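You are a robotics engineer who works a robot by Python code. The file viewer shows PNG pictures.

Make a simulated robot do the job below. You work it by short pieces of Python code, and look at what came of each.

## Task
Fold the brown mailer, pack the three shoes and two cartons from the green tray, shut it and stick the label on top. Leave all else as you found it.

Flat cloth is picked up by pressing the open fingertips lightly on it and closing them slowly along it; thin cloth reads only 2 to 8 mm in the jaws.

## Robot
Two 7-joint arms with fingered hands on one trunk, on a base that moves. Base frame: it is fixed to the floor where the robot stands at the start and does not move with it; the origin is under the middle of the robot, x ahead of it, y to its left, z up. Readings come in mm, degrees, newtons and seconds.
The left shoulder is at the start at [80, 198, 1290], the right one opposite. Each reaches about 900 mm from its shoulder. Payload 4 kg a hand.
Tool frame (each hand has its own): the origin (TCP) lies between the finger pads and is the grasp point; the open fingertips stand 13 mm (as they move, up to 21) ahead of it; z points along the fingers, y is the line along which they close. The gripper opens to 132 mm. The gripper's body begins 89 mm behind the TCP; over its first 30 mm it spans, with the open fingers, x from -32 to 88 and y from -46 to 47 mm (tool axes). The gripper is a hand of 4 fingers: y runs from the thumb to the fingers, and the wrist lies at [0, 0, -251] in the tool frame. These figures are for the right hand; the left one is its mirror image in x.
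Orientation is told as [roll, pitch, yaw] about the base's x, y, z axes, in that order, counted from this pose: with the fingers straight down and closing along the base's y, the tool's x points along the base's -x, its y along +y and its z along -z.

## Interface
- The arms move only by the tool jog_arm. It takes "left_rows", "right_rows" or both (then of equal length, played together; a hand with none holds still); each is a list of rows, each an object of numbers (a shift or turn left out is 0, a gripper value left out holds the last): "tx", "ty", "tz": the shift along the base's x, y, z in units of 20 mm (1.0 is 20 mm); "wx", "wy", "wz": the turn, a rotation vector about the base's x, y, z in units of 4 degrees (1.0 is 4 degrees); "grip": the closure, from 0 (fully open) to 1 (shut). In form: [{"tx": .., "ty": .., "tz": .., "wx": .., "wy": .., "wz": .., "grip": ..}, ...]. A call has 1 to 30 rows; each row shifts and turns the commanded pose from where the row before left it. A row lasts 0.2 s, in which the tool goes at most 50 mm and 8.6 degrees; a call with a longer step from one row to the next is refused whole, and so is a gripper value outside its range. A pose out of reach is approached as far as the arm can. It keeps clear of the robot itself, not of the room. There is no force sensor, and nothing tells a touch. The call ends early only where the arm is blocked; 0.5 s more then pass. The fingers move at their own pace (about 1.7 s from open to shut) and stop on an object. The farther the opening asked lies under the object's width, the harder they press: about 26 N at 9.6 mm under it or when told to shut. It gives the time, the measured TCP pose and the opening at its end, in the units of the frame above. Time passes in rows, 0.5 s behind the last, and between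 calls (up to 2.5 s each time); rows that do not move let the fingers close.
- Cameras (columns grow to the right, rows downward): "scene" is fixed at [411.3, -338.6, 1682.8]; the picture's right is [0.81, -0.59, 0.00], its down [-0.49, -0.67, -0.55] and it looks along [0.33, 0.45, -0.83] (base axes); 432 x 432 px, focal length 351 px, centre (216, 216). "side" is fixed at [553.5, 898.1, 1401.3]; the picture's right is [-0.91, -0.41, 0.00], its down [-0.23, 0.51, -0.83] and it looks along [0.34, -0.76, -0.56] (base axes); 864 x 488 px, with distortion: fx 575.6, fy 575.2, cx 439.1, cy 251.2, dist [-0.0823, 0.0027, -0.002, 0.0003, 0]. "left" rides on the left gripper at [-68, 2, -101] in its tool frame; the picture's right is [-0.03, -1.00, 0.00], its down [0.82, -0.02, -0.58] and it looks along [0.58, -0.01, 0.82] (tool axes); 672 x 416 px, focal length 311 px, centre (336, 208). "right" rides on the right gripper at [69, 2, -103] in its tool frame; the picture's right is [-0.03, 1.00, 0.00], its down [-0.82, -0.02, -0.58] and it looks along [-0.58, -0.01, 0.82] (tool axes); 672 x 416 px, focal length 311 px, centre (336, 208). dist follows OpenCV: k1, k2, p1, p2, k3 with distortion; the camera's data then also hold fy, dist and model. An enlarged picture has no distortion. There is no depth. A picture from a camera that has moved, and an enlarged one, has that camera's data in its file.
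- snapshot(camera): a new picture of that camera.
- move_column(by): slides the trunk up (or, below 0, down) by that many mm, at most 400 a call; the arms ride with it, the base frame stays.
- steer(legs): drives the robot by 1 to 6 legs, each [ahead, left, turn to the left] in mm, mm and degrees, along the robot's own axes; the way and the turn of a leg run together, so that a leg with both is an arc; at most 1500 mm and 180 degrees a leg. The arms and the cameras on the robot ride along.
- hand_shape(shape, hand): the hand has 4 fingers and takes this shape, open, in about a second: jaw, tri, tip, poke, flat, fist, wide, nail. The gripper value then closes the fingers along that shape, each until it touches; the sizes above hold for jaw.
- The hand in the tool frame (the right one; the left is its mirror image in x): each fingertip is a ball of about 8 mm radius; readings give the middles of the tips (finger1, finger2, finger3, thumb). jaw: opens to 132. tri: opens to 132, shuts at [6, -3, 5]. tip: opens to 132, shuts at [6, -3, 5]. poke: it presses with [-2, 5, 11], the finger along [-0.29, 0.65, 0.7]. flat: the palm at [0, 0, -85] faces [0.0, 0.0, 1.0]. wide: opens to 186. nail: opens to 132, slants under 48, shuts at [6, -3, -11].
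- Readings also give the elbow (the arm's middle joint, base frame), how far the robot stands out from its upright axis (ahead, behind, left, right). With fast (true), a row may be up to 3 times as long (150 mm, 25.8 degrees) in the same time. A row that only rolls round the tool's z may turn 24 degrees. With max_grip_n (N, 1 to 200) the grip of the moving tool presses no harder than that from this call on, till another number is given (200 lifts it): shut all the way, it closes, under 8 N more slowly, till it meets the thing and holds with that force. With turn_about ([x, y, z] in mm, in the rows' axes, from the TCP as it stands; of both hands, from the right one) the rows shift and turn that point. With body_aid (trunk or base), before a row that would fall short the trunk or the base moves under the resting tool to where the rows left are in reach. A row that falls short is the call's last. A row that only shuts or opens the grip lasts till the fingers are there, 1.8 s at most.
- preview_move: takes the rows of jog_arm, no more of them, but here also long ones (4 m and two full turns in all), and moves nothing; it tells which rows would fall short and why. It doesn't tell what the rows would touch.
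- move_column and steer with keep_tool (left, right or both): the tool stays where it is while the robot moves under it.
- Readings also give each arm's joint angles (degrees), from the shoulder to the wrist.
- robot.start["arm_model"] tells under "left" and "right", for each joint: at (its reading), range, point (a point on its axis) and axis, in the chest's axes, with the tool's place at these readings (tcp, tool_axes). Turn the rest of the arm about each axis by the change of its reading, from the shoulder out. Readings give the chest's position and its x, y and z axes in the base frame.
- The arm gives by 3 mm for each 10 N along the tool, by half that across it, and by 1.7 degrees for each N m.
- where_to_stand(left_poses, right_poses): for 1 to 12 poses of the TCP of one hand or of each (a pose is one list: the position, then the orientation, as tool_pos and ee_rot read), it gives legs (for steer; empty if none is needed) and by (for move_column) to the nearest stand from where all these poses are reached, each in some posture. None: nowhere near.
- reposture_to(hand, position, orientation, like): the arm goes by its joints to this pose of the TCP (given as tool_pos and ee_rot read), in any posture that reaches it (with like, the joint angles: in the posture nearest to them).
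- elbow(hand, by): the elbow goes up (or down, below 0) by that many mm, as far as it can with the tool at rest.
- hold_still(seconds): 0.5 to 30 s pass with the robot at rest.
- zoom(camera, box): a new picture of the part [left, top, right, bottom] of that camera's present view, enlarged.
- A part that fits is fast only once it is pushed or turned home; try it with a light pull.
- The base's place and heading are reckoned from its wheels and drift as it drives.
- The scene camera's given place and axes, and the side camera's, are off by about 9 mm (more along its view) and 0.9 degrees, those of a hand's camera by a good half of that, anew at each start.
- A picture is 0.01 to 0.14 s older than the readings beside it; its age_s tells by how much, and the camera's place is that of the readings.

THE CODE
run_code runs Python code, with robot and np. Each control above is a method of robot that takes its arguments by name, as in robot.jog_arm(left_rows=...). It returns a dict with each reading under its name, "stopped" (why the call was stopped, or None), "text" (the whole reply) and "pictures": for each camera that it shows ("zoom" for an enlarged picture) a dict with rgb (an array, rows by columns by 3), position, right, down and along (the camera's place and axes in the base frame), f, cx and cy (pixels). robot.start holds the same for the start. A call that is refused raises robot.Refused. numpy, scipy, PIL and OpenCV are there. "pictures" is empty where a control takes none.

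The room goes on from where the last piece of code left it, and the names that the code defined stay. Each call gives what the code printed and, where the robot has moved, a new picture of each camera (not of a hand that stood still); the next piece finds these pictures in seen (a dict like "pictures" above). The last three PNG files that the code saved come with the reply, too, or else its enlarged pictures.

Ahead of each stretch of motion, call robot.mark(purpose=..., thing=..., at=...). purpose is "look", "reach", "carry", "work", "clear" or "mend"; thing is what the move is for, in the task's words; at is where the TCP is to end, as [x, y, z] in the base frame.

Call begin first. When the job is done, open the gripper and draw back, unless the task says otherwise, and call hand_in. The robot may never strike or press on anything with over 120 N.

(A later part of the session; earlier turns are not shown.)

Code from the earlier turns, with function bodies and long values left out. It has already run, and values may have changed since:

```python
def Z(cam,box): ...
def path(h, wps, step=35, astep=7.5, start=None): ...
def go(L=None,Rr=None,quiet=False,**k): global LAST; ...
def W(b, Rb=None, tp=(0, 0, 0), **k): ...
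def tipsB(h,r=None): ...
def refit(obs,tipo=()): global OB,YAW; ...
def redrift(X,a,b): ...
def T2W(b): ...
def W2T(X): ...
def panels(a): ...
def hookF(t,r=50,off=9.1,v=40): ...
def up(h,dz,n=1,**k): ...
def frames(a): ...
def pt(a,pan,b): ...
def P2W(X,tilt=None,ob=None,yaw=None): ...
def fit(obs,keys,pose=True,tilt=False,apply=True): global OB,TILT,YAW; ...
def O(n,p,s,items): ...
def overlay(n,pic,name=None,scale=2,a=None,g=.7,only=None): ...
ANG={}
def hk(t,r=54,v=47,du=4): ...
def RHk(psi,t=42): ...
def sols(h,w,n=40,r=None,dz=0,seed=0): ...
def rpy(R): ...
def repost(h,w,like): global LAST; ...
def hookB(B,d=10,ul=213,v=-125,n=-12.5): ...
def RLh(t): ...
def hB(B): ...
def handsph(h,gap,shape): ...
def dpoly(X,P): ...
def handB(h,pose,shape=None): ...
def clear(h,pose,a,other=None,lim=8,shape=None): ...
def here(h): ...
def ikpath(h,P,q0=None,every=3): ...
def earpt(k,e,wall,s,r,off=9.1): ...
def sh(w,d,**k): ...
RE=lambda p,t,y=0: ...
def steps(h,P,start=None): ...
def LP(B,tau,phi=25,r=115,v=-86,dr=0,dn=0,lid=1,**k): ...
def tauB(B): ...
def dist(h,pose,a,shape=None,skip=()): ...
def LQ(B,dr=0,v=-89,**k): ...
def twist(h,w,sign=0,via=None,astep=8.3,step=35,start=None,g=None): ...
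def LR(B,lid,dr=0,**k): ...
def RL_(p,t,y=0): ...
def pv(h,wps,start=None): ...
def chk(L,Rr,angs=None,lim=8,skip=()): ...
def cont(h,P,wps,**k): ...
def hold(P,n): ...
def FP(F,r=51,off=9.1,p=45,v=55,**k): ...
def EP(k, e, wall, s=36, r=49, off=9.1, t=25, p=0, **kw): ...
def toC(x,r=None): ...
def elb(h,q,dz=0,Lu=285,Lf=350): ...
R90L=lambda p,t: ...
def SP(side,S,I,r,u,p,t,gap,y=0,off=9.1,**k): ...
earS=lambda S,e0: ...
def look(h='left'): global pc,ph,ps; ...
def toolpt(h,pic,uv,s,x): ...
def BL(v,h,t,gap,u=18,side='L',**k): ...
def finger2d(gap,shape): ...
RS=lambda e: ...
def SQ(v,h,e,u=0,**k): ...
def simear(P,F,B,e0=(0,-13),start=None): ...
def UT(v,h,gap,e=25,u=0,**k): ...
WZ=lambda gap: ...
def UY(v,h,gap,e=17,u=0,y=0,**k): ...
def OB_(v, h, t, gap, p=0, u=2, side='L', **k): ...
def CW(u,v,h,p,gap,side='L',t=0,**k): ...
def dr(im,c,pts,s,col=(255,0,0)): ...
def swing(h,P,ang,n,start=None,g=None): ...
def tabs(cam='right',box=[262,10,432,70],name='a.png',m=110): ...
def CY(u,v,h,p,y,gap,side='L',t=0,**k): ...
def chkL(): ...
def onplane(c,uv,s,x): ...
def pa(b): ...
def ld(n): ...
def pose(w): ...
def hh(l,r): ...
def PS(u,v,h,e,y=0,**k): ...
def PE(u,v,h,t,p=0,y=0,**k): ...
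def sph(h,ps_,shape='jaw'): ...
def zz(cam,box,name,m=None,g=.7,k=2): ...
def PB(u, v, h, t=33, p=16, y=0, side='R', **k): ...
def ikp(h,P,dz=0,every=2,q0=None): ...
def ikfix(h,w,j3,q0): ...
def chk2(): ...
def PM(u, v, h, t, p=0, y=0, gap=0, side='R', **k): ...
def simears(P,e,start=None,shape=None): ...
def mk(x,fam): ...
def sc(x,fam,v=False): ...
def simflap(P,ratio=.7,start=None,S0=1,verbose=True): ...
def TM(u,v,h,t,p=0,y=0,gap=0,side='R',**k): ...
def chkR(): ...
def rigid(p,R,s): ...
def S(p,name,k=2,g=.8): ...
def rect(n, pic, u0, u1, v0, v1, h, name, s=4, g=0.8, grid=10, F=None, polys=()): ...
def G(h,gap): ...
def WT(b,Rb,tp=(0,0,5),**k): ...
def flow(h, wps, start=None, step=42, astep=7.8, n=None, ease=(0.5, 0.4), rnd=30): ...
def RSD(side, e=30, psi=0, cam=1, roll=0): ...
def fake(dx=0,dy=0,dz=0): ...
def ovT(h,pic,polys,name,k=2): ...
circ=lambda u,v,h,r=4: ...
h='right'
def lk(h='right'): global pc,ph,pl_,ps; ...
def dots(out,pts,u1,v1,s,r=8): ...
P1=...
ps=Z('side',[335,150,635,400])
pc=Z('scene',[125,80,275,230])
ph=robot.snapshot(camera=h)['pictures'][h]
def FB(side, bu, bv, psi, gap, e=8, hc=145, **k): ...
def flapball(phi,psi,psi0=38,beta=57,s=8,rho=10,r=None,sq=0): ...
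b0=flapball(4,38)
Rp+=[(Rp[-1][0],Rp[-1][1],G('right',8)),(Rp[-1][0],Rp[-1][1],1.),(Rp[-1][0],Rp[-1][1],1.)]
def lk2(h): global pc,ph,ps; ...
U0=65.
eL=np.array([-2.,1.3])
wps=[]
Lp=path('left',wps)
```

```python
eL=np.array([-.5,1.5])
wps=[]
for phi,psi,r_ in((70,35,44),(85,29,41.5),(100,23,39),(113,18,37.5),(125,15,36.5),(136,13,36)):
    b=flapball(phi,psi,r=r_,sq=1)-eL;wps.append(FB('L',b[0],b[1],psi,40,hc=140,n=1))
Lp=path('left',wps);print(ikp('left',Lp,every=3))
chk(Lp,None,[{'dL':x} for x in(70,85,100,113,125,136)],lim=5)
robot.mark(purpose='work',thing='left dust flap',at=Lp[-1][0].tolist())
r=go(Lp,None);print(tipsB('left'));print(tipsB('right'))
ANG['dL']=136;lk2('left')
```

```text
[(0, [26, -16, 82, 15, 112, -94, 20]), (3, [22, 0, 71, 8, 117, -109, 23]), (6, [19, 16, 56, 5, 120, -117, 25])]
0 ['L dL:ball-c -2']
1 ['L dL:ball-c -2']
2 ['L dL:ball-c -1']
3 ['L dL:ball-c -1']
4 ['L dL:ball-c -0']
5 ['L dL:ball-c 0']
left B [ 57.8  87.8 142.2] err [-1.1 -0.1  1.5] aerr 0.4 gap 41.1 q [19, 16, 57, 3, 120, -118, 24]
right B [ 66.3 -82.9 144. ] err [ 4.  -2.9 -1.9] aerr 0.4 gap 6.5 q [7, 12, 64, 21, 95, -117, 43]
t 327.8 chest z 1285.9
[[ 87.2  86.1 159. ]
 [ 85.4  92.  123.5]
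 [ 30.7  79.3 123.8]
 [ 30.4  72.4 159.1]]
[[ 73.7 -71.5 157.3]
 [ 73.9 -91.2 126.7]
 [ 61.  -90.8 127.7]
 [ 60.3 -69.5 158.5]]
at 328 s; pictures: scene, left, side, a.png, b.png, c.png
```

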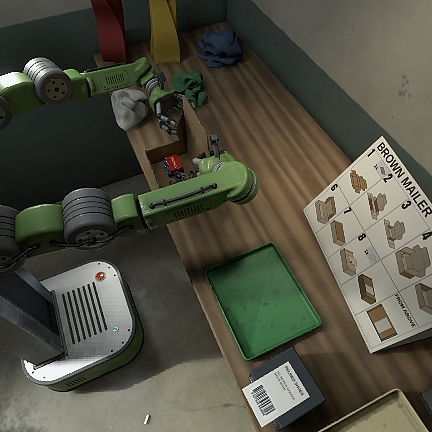

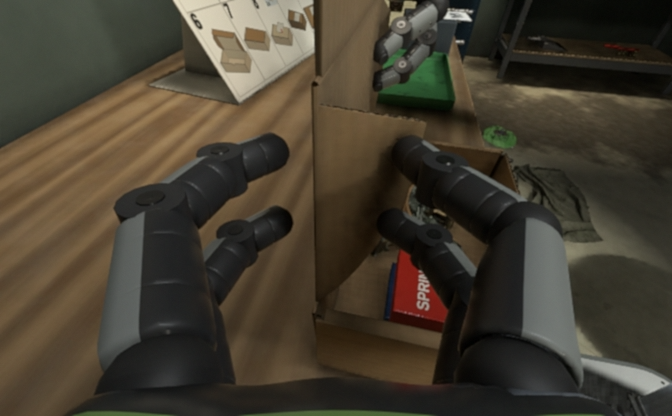

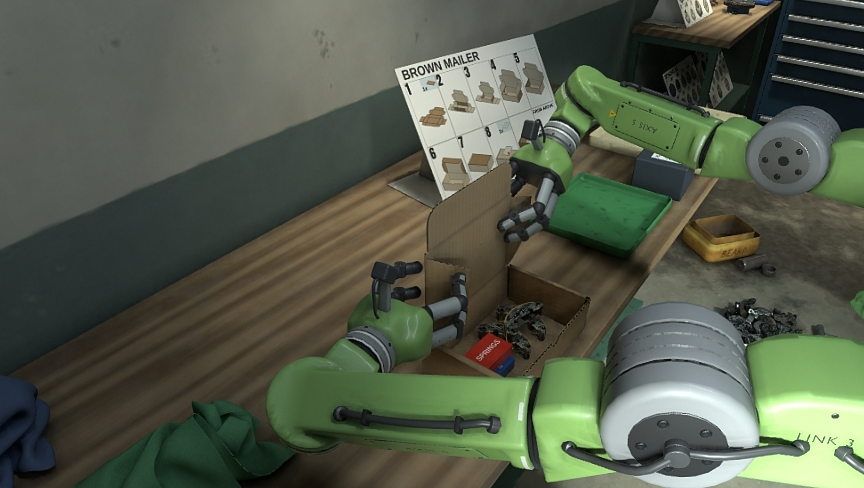

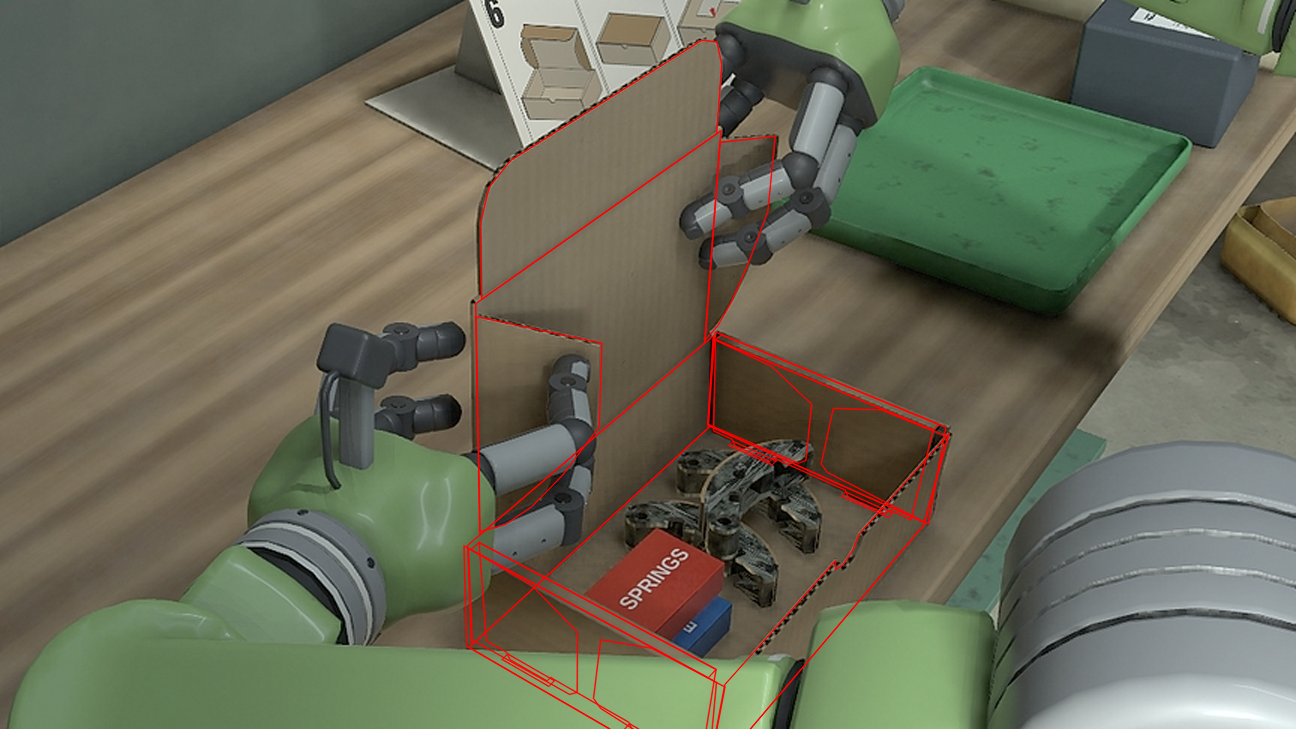

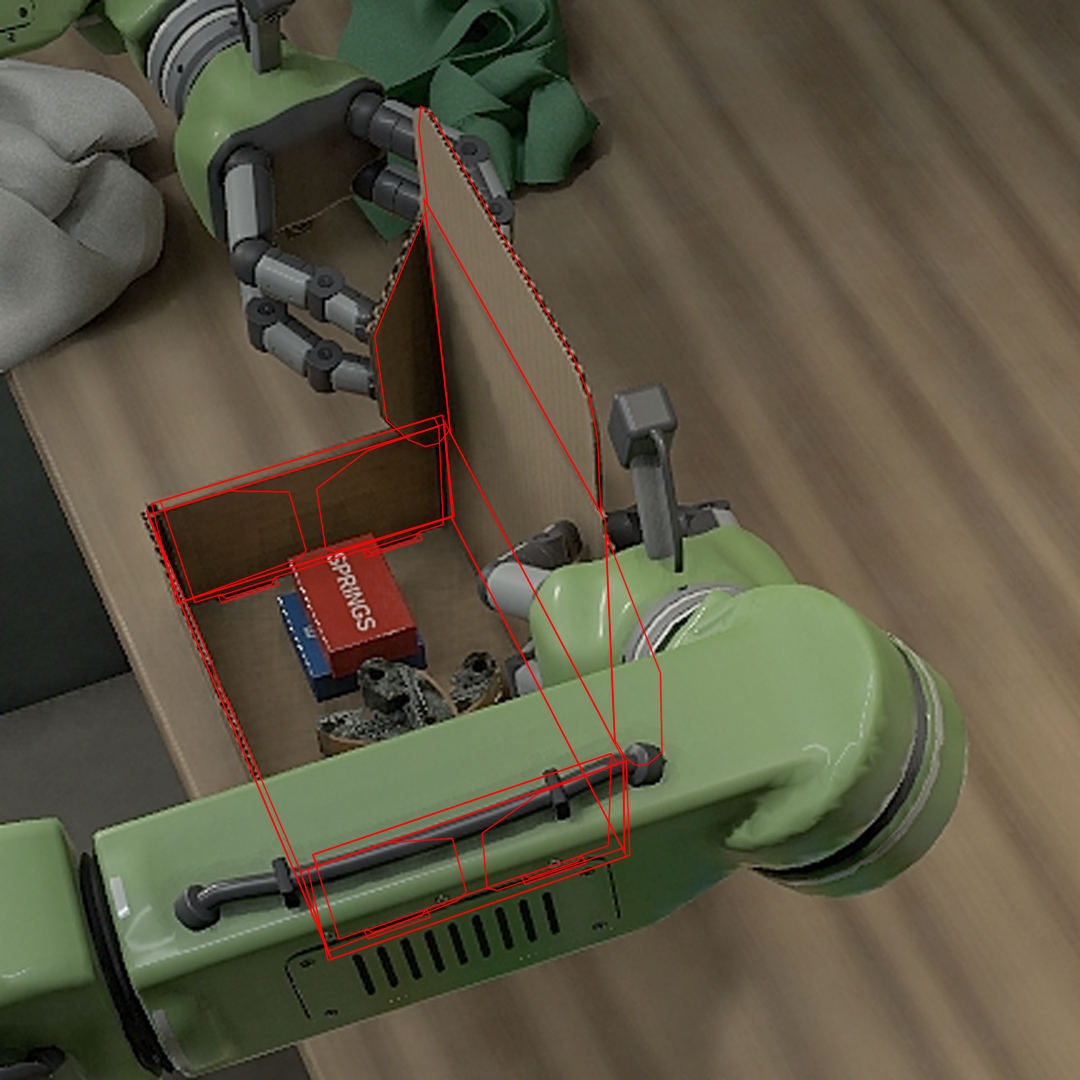

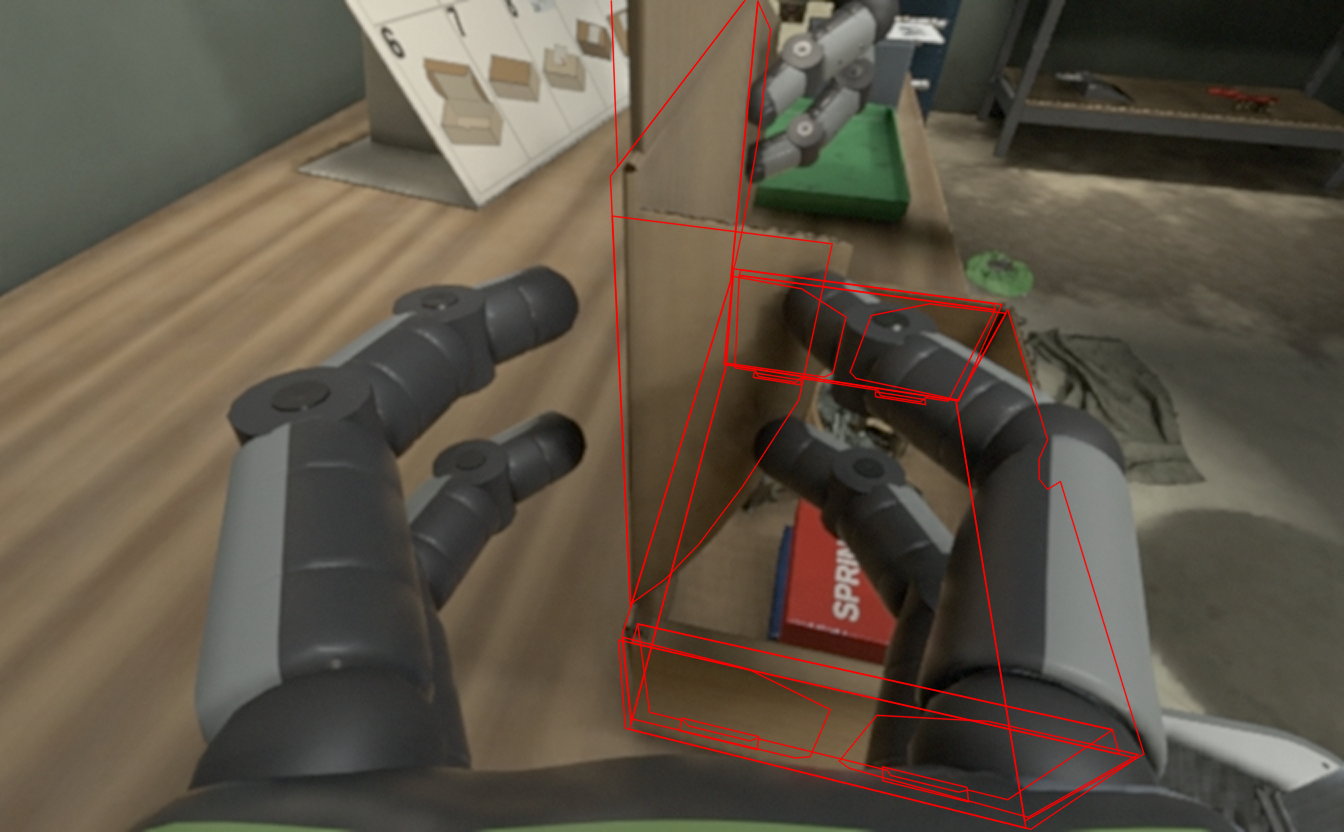

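```python
wps=[FB('L',36.5+1,72.6-1,13,26,hc=140,n=1),FB('L',42.5+1,68.2-1.5,13,16,hc=140,n=1),FB('L',49+1,65-1.5,13,8,hc=140,n=1),FB('L',55+1,63-1.5,13,0,hc=140,n=1)]
Lp=path('left',wps);Lp+=[Lp[-1]];print(ikp('left',Lp,every=2))
robot.mark(purpose='work',thing='left dust flap',at=Lp[-1][0].tolist())
r=go(Lp,None);print(tipsB('left'));print(tipsB('right'))
ANG['dL']=172;lk2('left')
```

```text
[(0, [19, 16, 55, 5, 120, -117, 24]), (2, [18, 14, 57, 6, 119, -116, 24]), (4, [17, 15, 56, 6, 119, -114, 24]), (5, [17, 15, 56, 6, 119, -114, 24])]
left B [ 60.7  70.5 142.3] err [-1.4  0.2  1.6] aerr 0.4 gap 21.7 q [17, 14, 57, 8, 119, -115, 25]
right B [ 66.2 -82.6 144.1] err [ 3.9 -2.5 -1.8] aerr 0.4 gap 6.4 q [7, 12, 64, 21, 95, -117, 43]
t 329.3 chest z 1283.0
[[ 72.   67.4 159.3]
 [ 74.2  72.  123.9]
 [ 49.2  66.9 123.5]
 [ 45.4  60.2 160.3]]
[[ 73.6 -71.2 157.4]
 [ 73.7 -90.8 126.8]
 [ 60.8 -90.4 127.8]
 [ 60.  -69.6 156.6]]
at 329 s; pictures: scene, left, side, a.png, b.png, c.png
```

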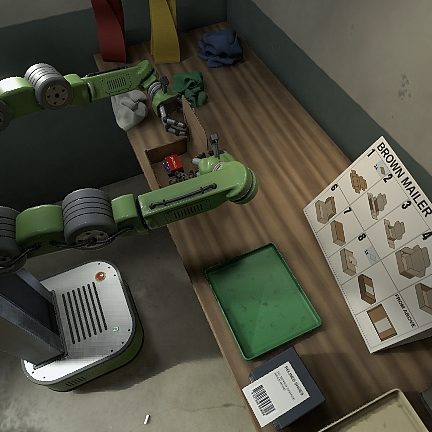

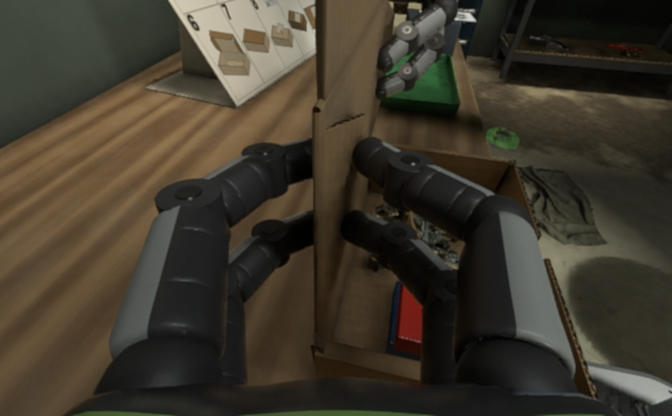

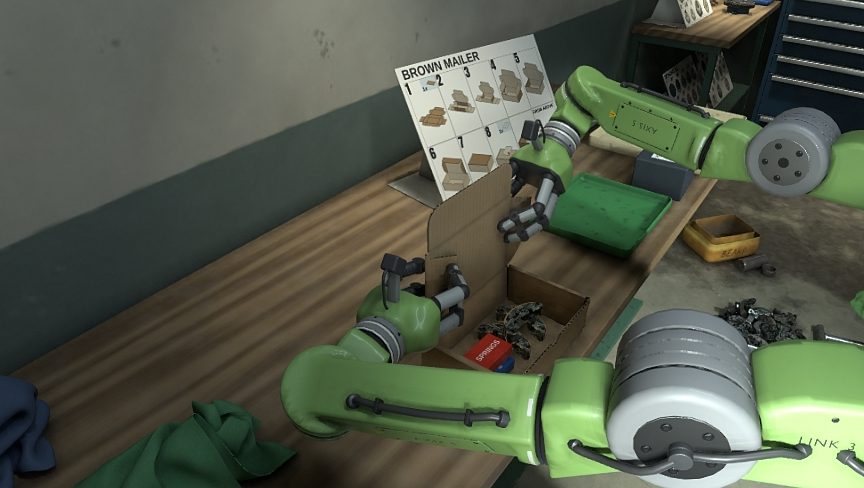

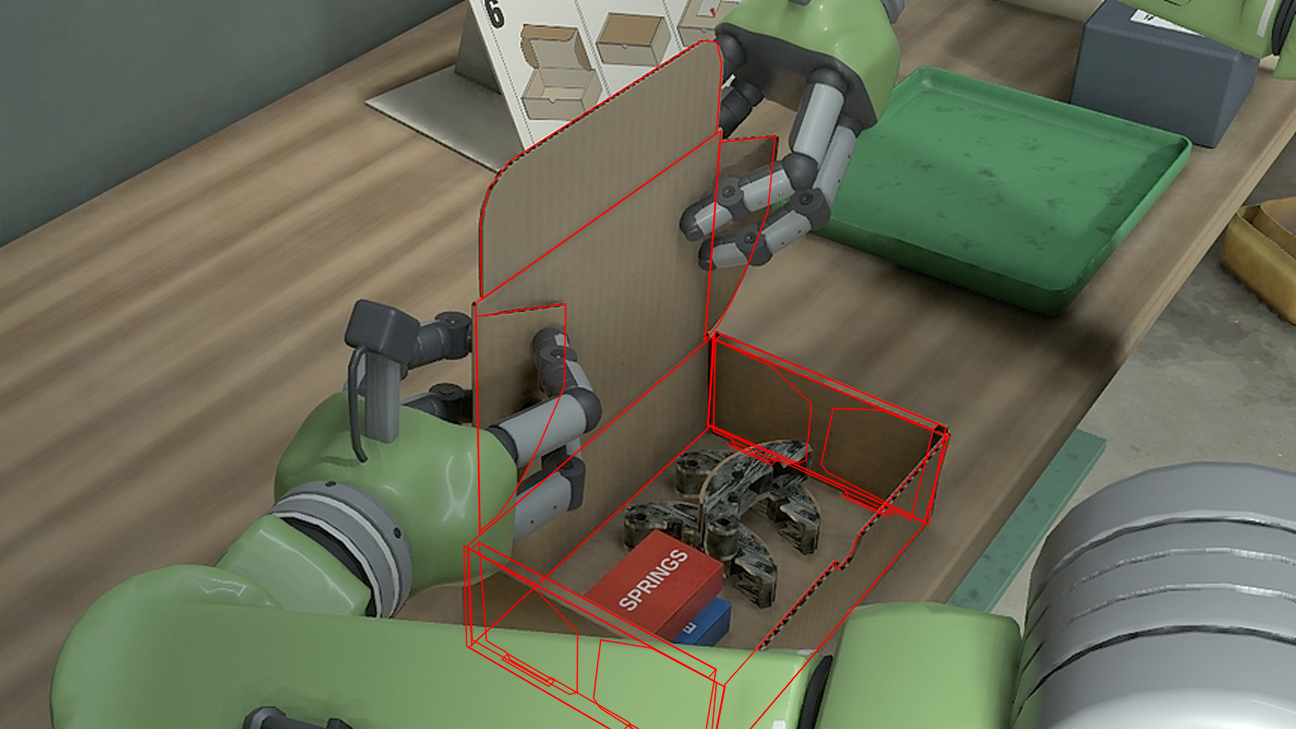

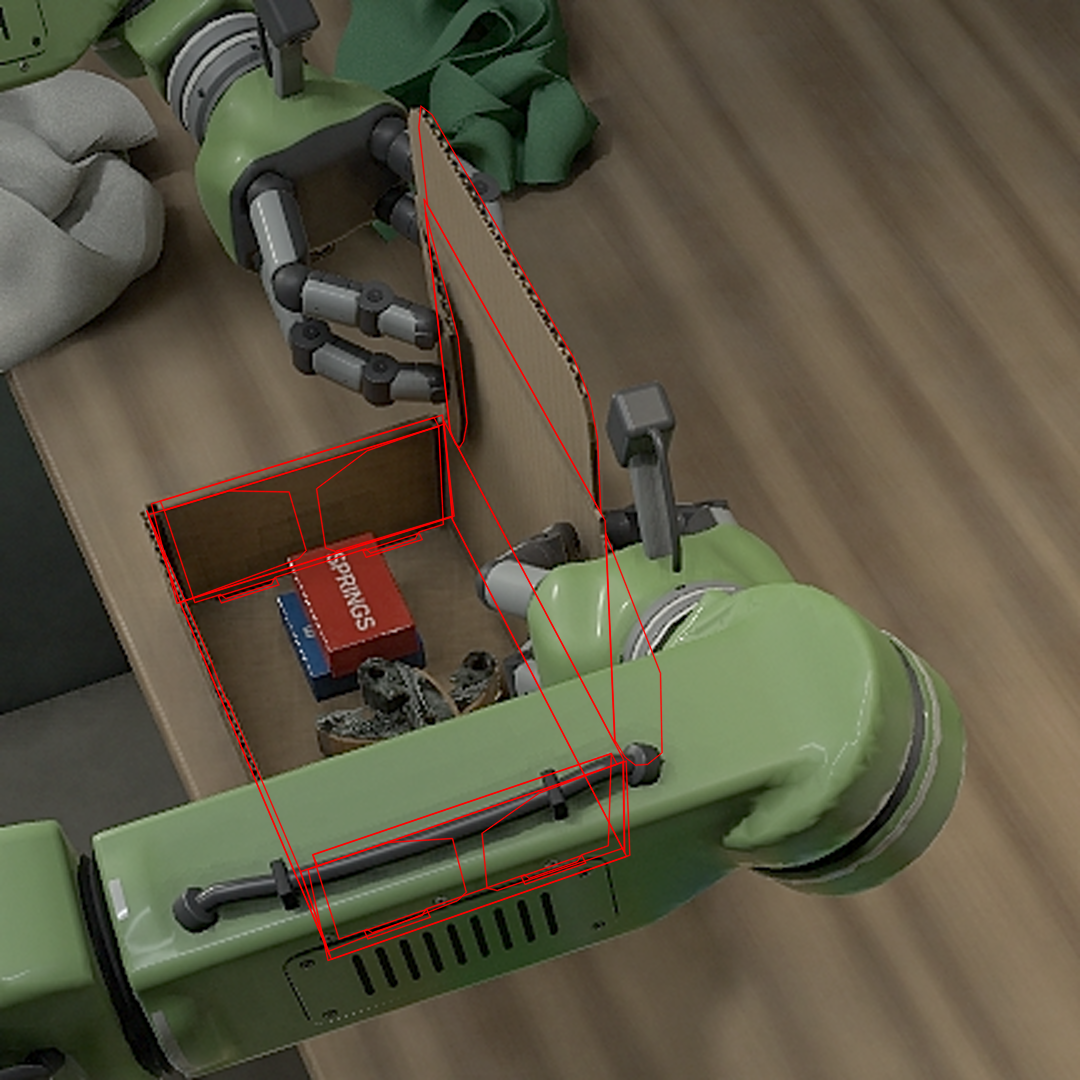

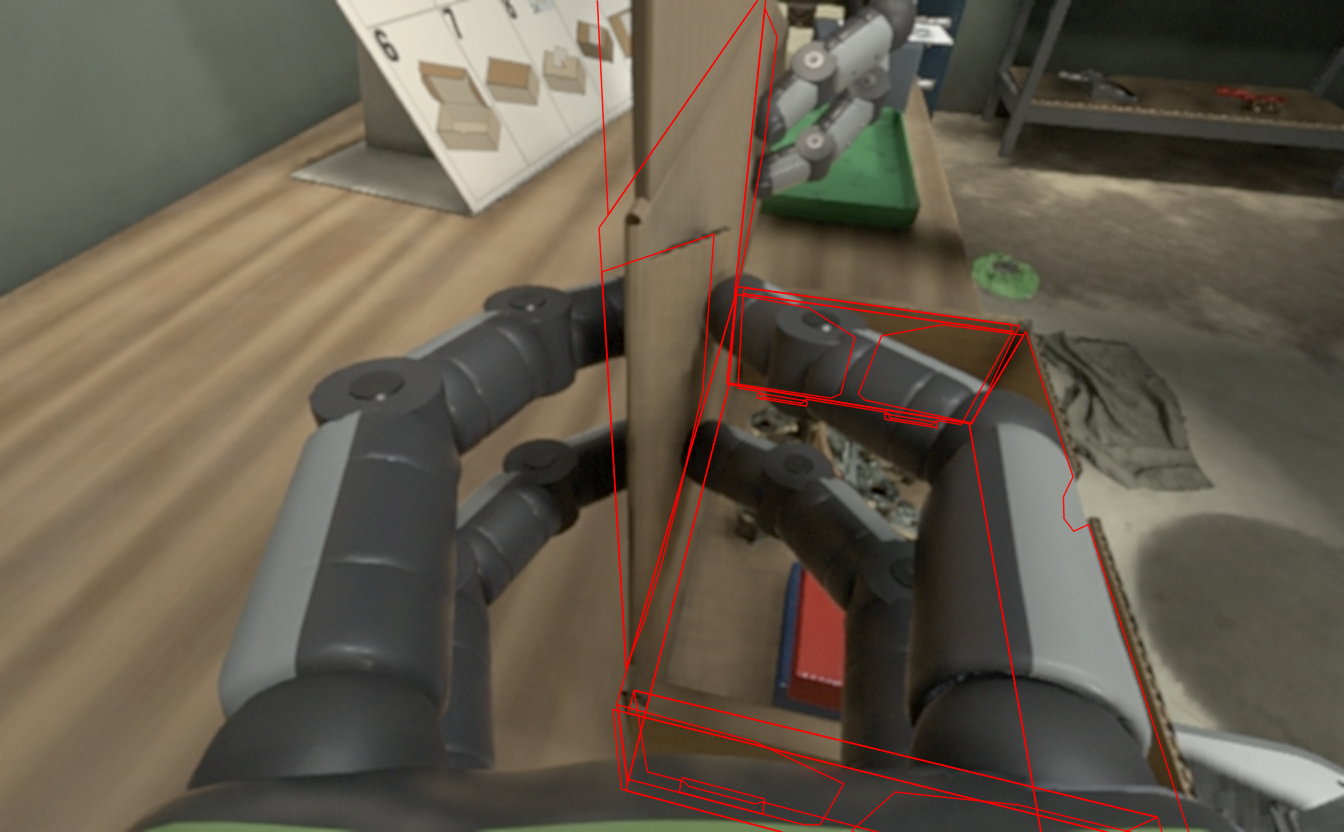

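```python
ANG['dL']=170;ANG['dR']=3
U0=66.;eR=np.array([3.5,1.5]);b0=flapball(3,38);print(b0)
p,R,g=here('right')
Rp=[(p,R,G('right',22))]
Rp+=flow('right',[FB('R',43,166,6,28,e=32,hc=143,r=20),FB('R',58,174,24,36,e=18,hc=141,r=8),FB('R',75,167,36,40,e=9,hc=140,r=6),FB('R',b0[0]+2-eR[0],b0[1]+5-eR[1],38,40,hc=140)],start=Rp[-1],ease=(.6,.5))
chk(None,Rp,lim=6);print(ikp('right',Rp,every=3))
robot.mark(purpose='reach',thing='right dust flap',at=Rp[-1][0].tolist())
r=go(None,Rp);print(tipsB('right'));lk2('right')
```

```text
[ 75.3 154.2]
0 ['R lid:ball+o 4']
9 ['R dR:ball-c 3']
[(0, [7, 11, 65, 21, 95, -117, 44]), (3, [15, 12, 64, 19, 100, -123, 42]), (6, [22, 4, 65, 23, 105, -113, 37]), (9, [22, -9, 65, 32, 107, -90, 27]), (10, [21, -14, 66, 35, 107, -84, 24])]
left B [ 61.9  71.5 141.3] err [-0.   0.9  0.6] aerr 0.6 gap 14.4 q [17, 14, 53, 13, 119, -116, 27]
right B [  96.3 -181.8  139.6] err [ 4.6 -2.2 -1.1] aerr 0.1 gap 39.9 q [21, -13, 69, 30, 107, -84, 22]
t 333.4 chest z 1284.1
[[ 123.1 -193.6  156.6]
 [ 118.9 -196.2  122. ]
 [  76.  -162.7  122. ]
 [  79.  -158.7  156.6]]
at 333 s; pictures: scene, right, left, side, a.png, b.png, c.png
```

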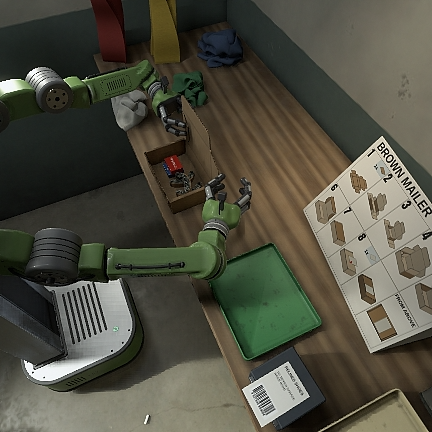

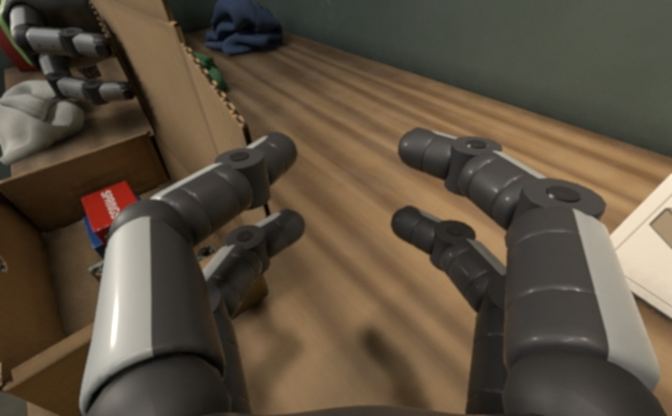

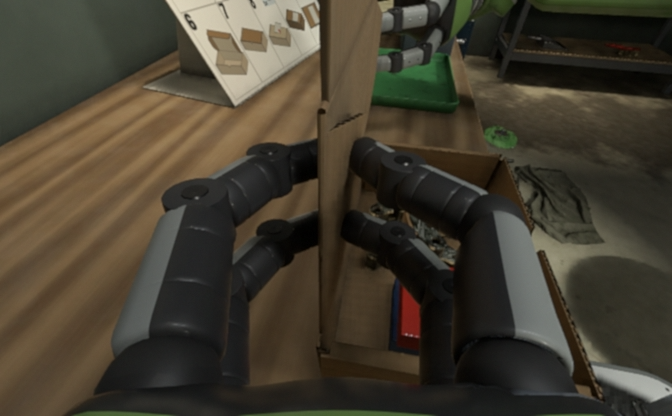

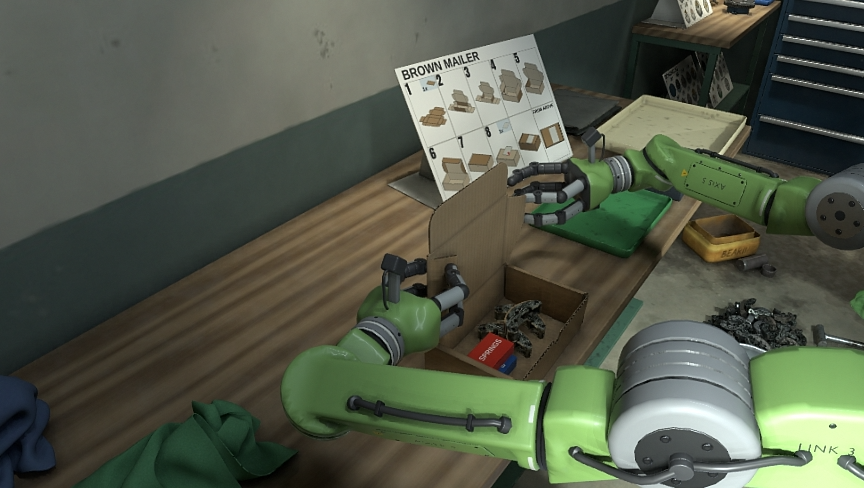

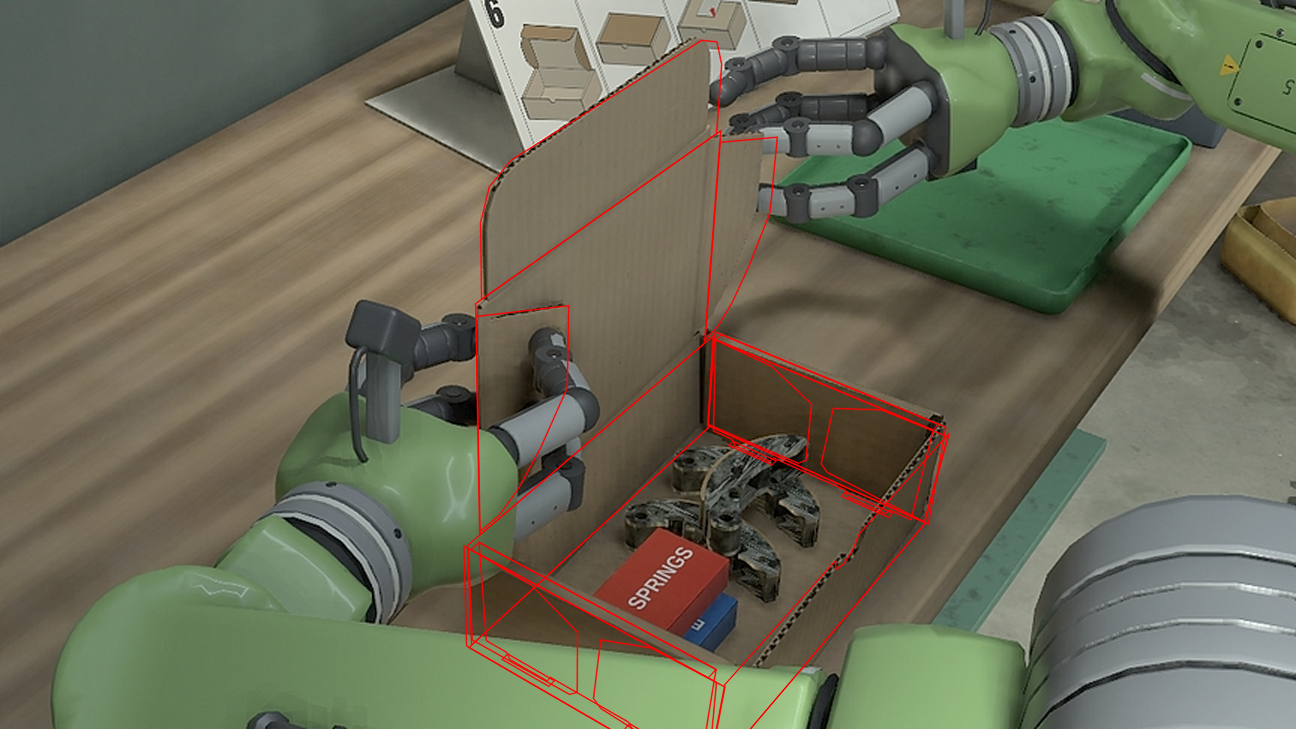

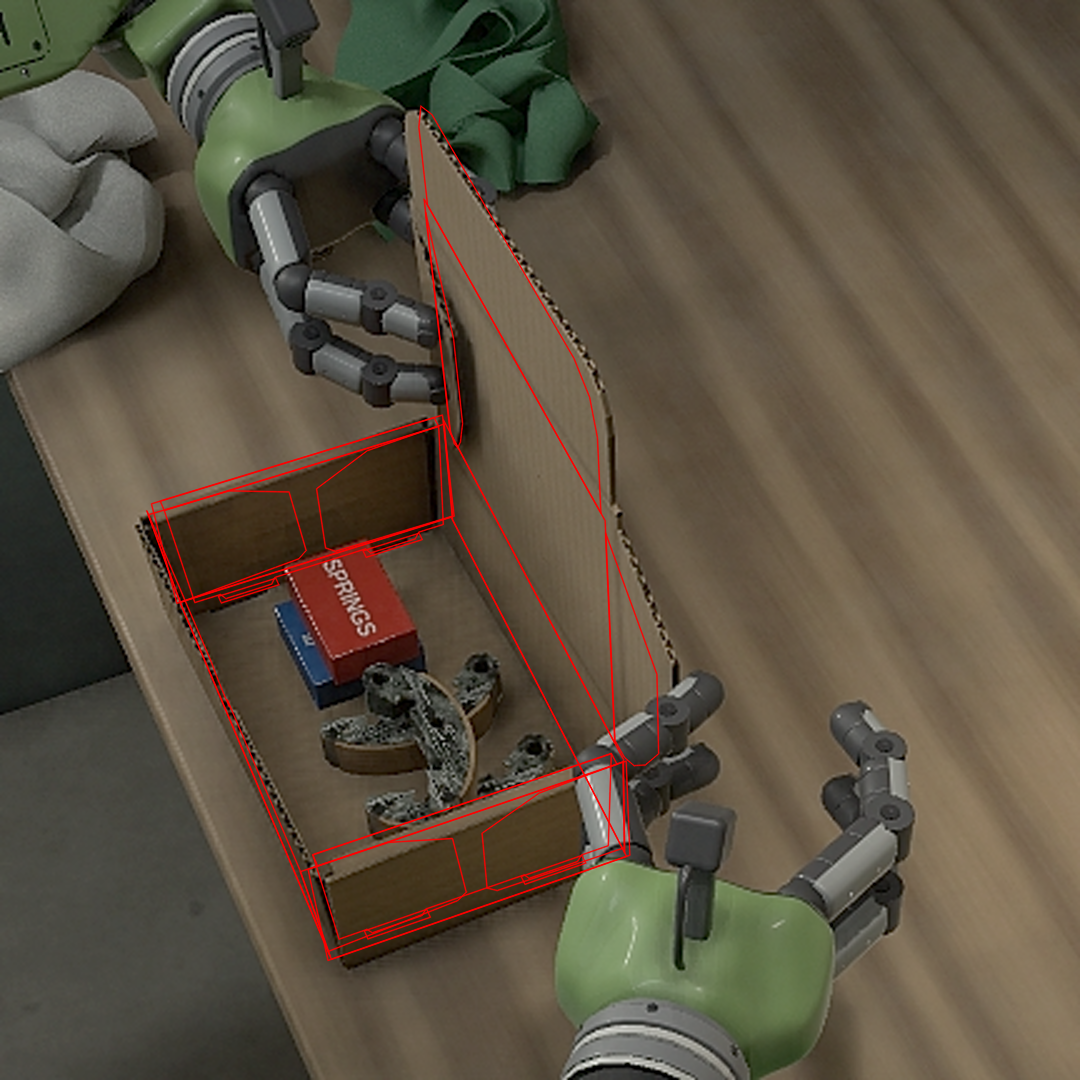

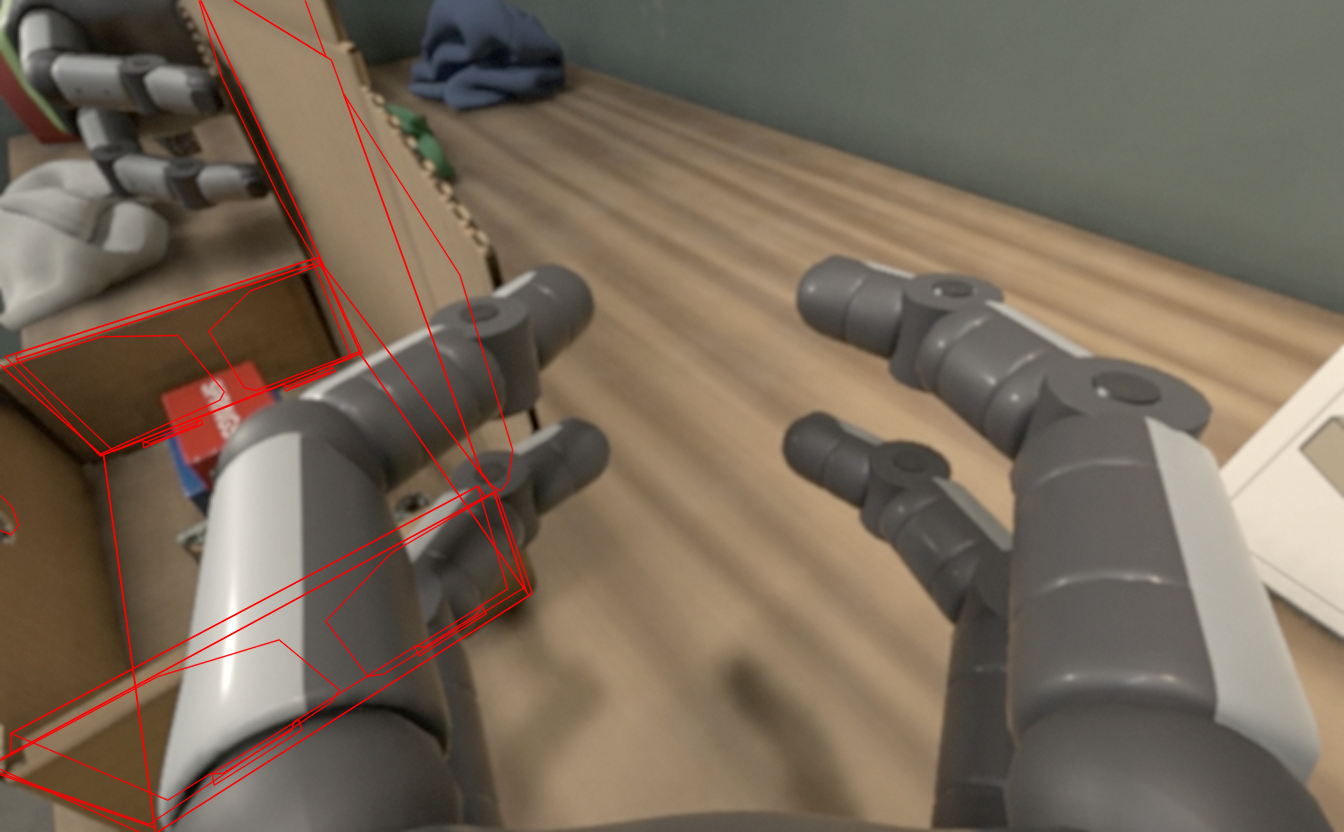

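```python
obs=O('scene',pc,2.5,[('dR',(231.7,-150.2),(676,661)),('lid',(257.5,-96),(619,514)),('F',(-129,105),(139,522)),('SR',(-67.5,-107),(343,965)),('SR',(-67.5,-171),(325,878))])
obs+=O('side',ps,1.5,[('dR',(231.7,-150.2),(762,134)),('lid',(257.5,96),(481,305)),('F',(-118,0),(843,555)),('SR',(-67.5,-171),(938,417)),('dL',(231.7,150.2),(562,306))])
obs+=O('right',ph,2,[('dR',(231.7,-150.2),(490,250)),('lid',(257.5,-96),(352,45))])
fit(obs,['lid','dL','dR','F']);lk2('right');print(tipsB('right'),tipsB('left'),pt(ANG,'dR',(215,-150.2,1.1)),pt(ANG,'dR',(215,-96,1.1)))
```

```text
T [94.7  8.7] yaw-T 2.0 tilt [-0. -0.  0.] {'lid': 0.2, 'dL': 173.7, 'dR': 3.8, 'F': 87.9}
res [0.8 1.3 1.  0.5 1.7 0.4 1.9 1.2 0.8 0.6 1.3 2.3]
[[ 112.5 -198.7  156.6]
 [ 108.1 -201.1  122. ]
 [  67.2 -165.2  122. ]
 [  70.4 -161.3  156.6]] [[ 74.4  66.  158.9]
 [ 74.9  70.8 123.1]
 [ 58.1  66.8 123.2]
 [ 56.7  61.9 159.4]] [  64.6 -150.1  150.1] [ 68.2 -96.  150.1]
at 333 s; pictures: a.png, b.png, c.png
```

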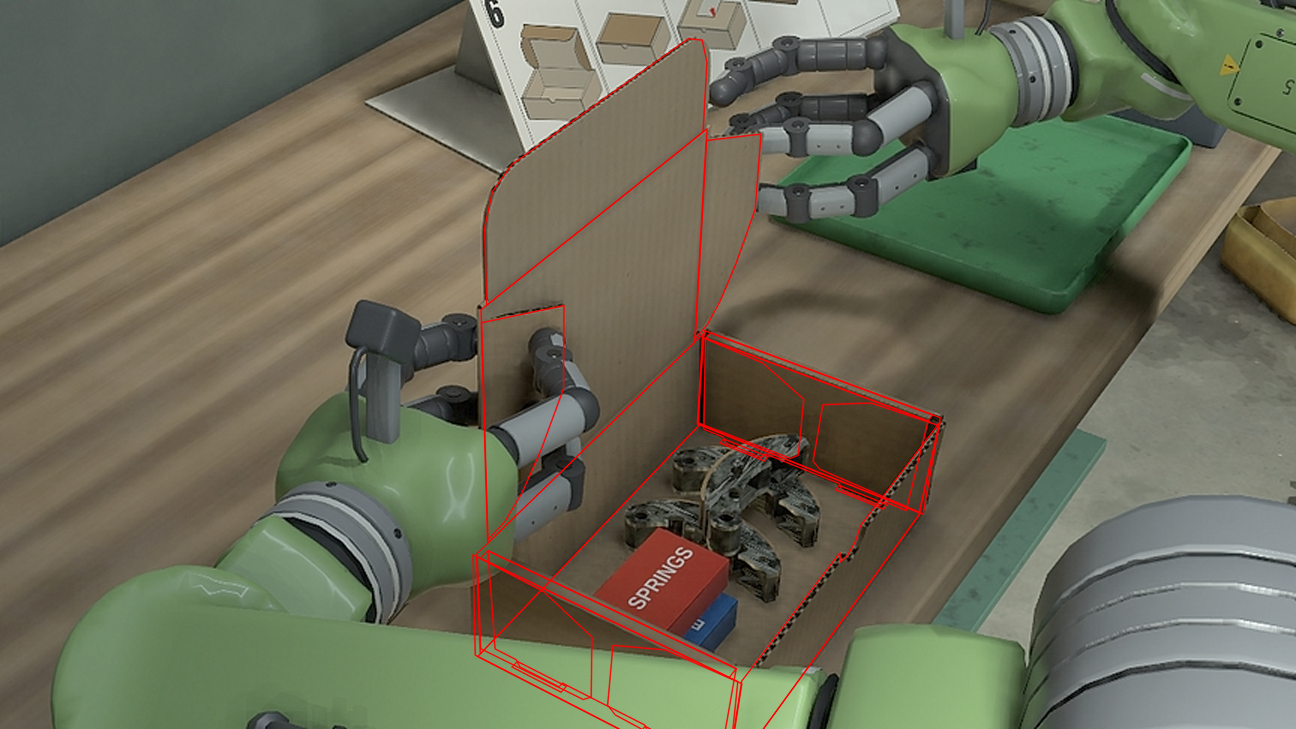

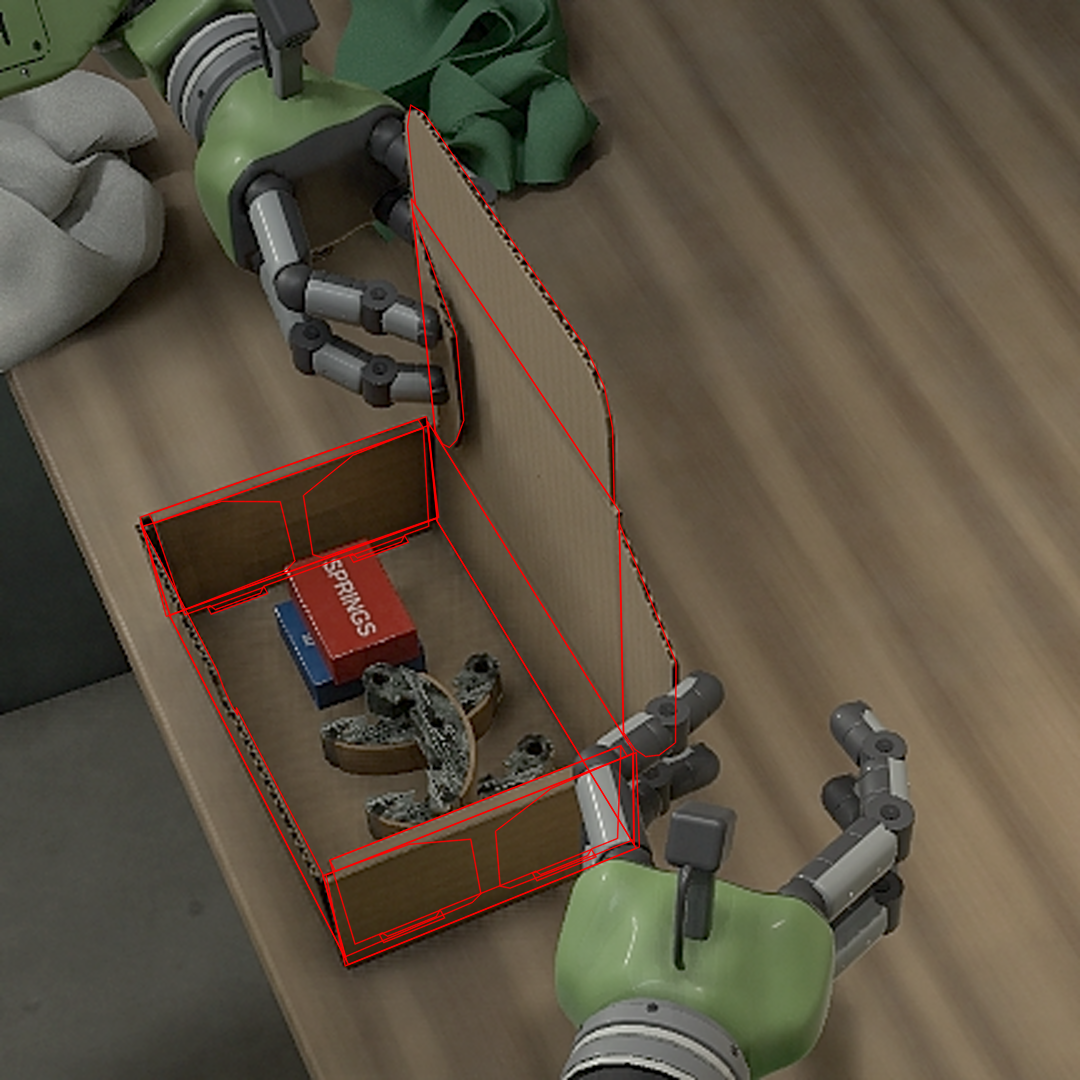

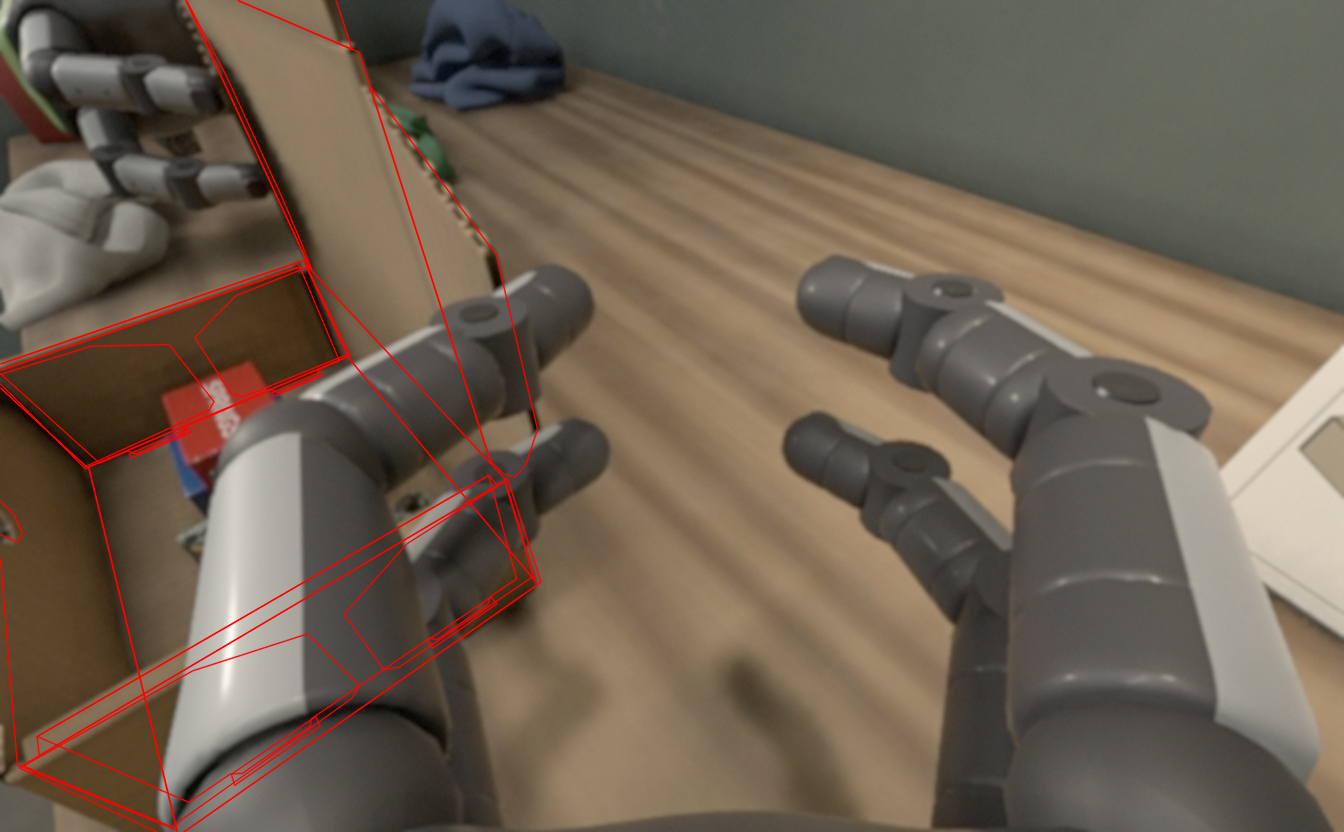

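```python
U0=67.;eR=np.array([4.,1.8])
b=flapball(4,38)-eR;wps=[FB('R',b[0]+1,b[1]+3,38,40,hc=141,n=1)]
for phi,sq in((5,1),(7,4),(14,5),(24,5),(36,4),(48,3),(57,2)):
    b=flapball(phi,38,s=8,sq=sq)-eR;wps.append(FB('R',b[0],b[1],38,40,hc=141,n=1))
Rp=path('right',wps);print(ikp('right',Rp,every=3))
robot.mark(purpose='work',thing='right dust flap',at=Rp[-1][0].tolist())
r=go(None,Rp);print(tipsB('right'));print(tipsB('left'))
ANG['dR']=57;lk2('right')
```

```text
[(0, [21, -14, 70, 31, 107, -84, 22]), (3, [19, -10, 68, 28, 108, -86, 23]), (6, [19, -19, 72, 33, 108, -86, 23]), (8, [18, -24, 75, 36, 107, -85, 23])]
left B [ 66.5  69.8 141.7] err [-0.1  1.3  1. ] aerr 0.6 gap 14.4 q [17, 14, 53, 13, 119, -116, 27]
right B [  50.8 -149.   141.1] err [ 3.5 -0.8 -0.6] aerr 0.2 gap 41.2 q [18, -23, 74, 36, 108, -85, 24]
t 335.5 chest z 1284.1
[[  77.6 -160.9  158.1]
 [  73.4 -163.4  123.5]
 [  29.9 -128.2  122.6]
 [  31.9 -126.1  158.7]]
[[ 74.1  66.4 159.3]
 [ 74.8  71.2 123.5]
 [ 58.   67.2 123.5]
 [ 56.5  62.3 159.7]]
at 335 s; pictures: scene, right, side, a.png, b.png, c.png
```

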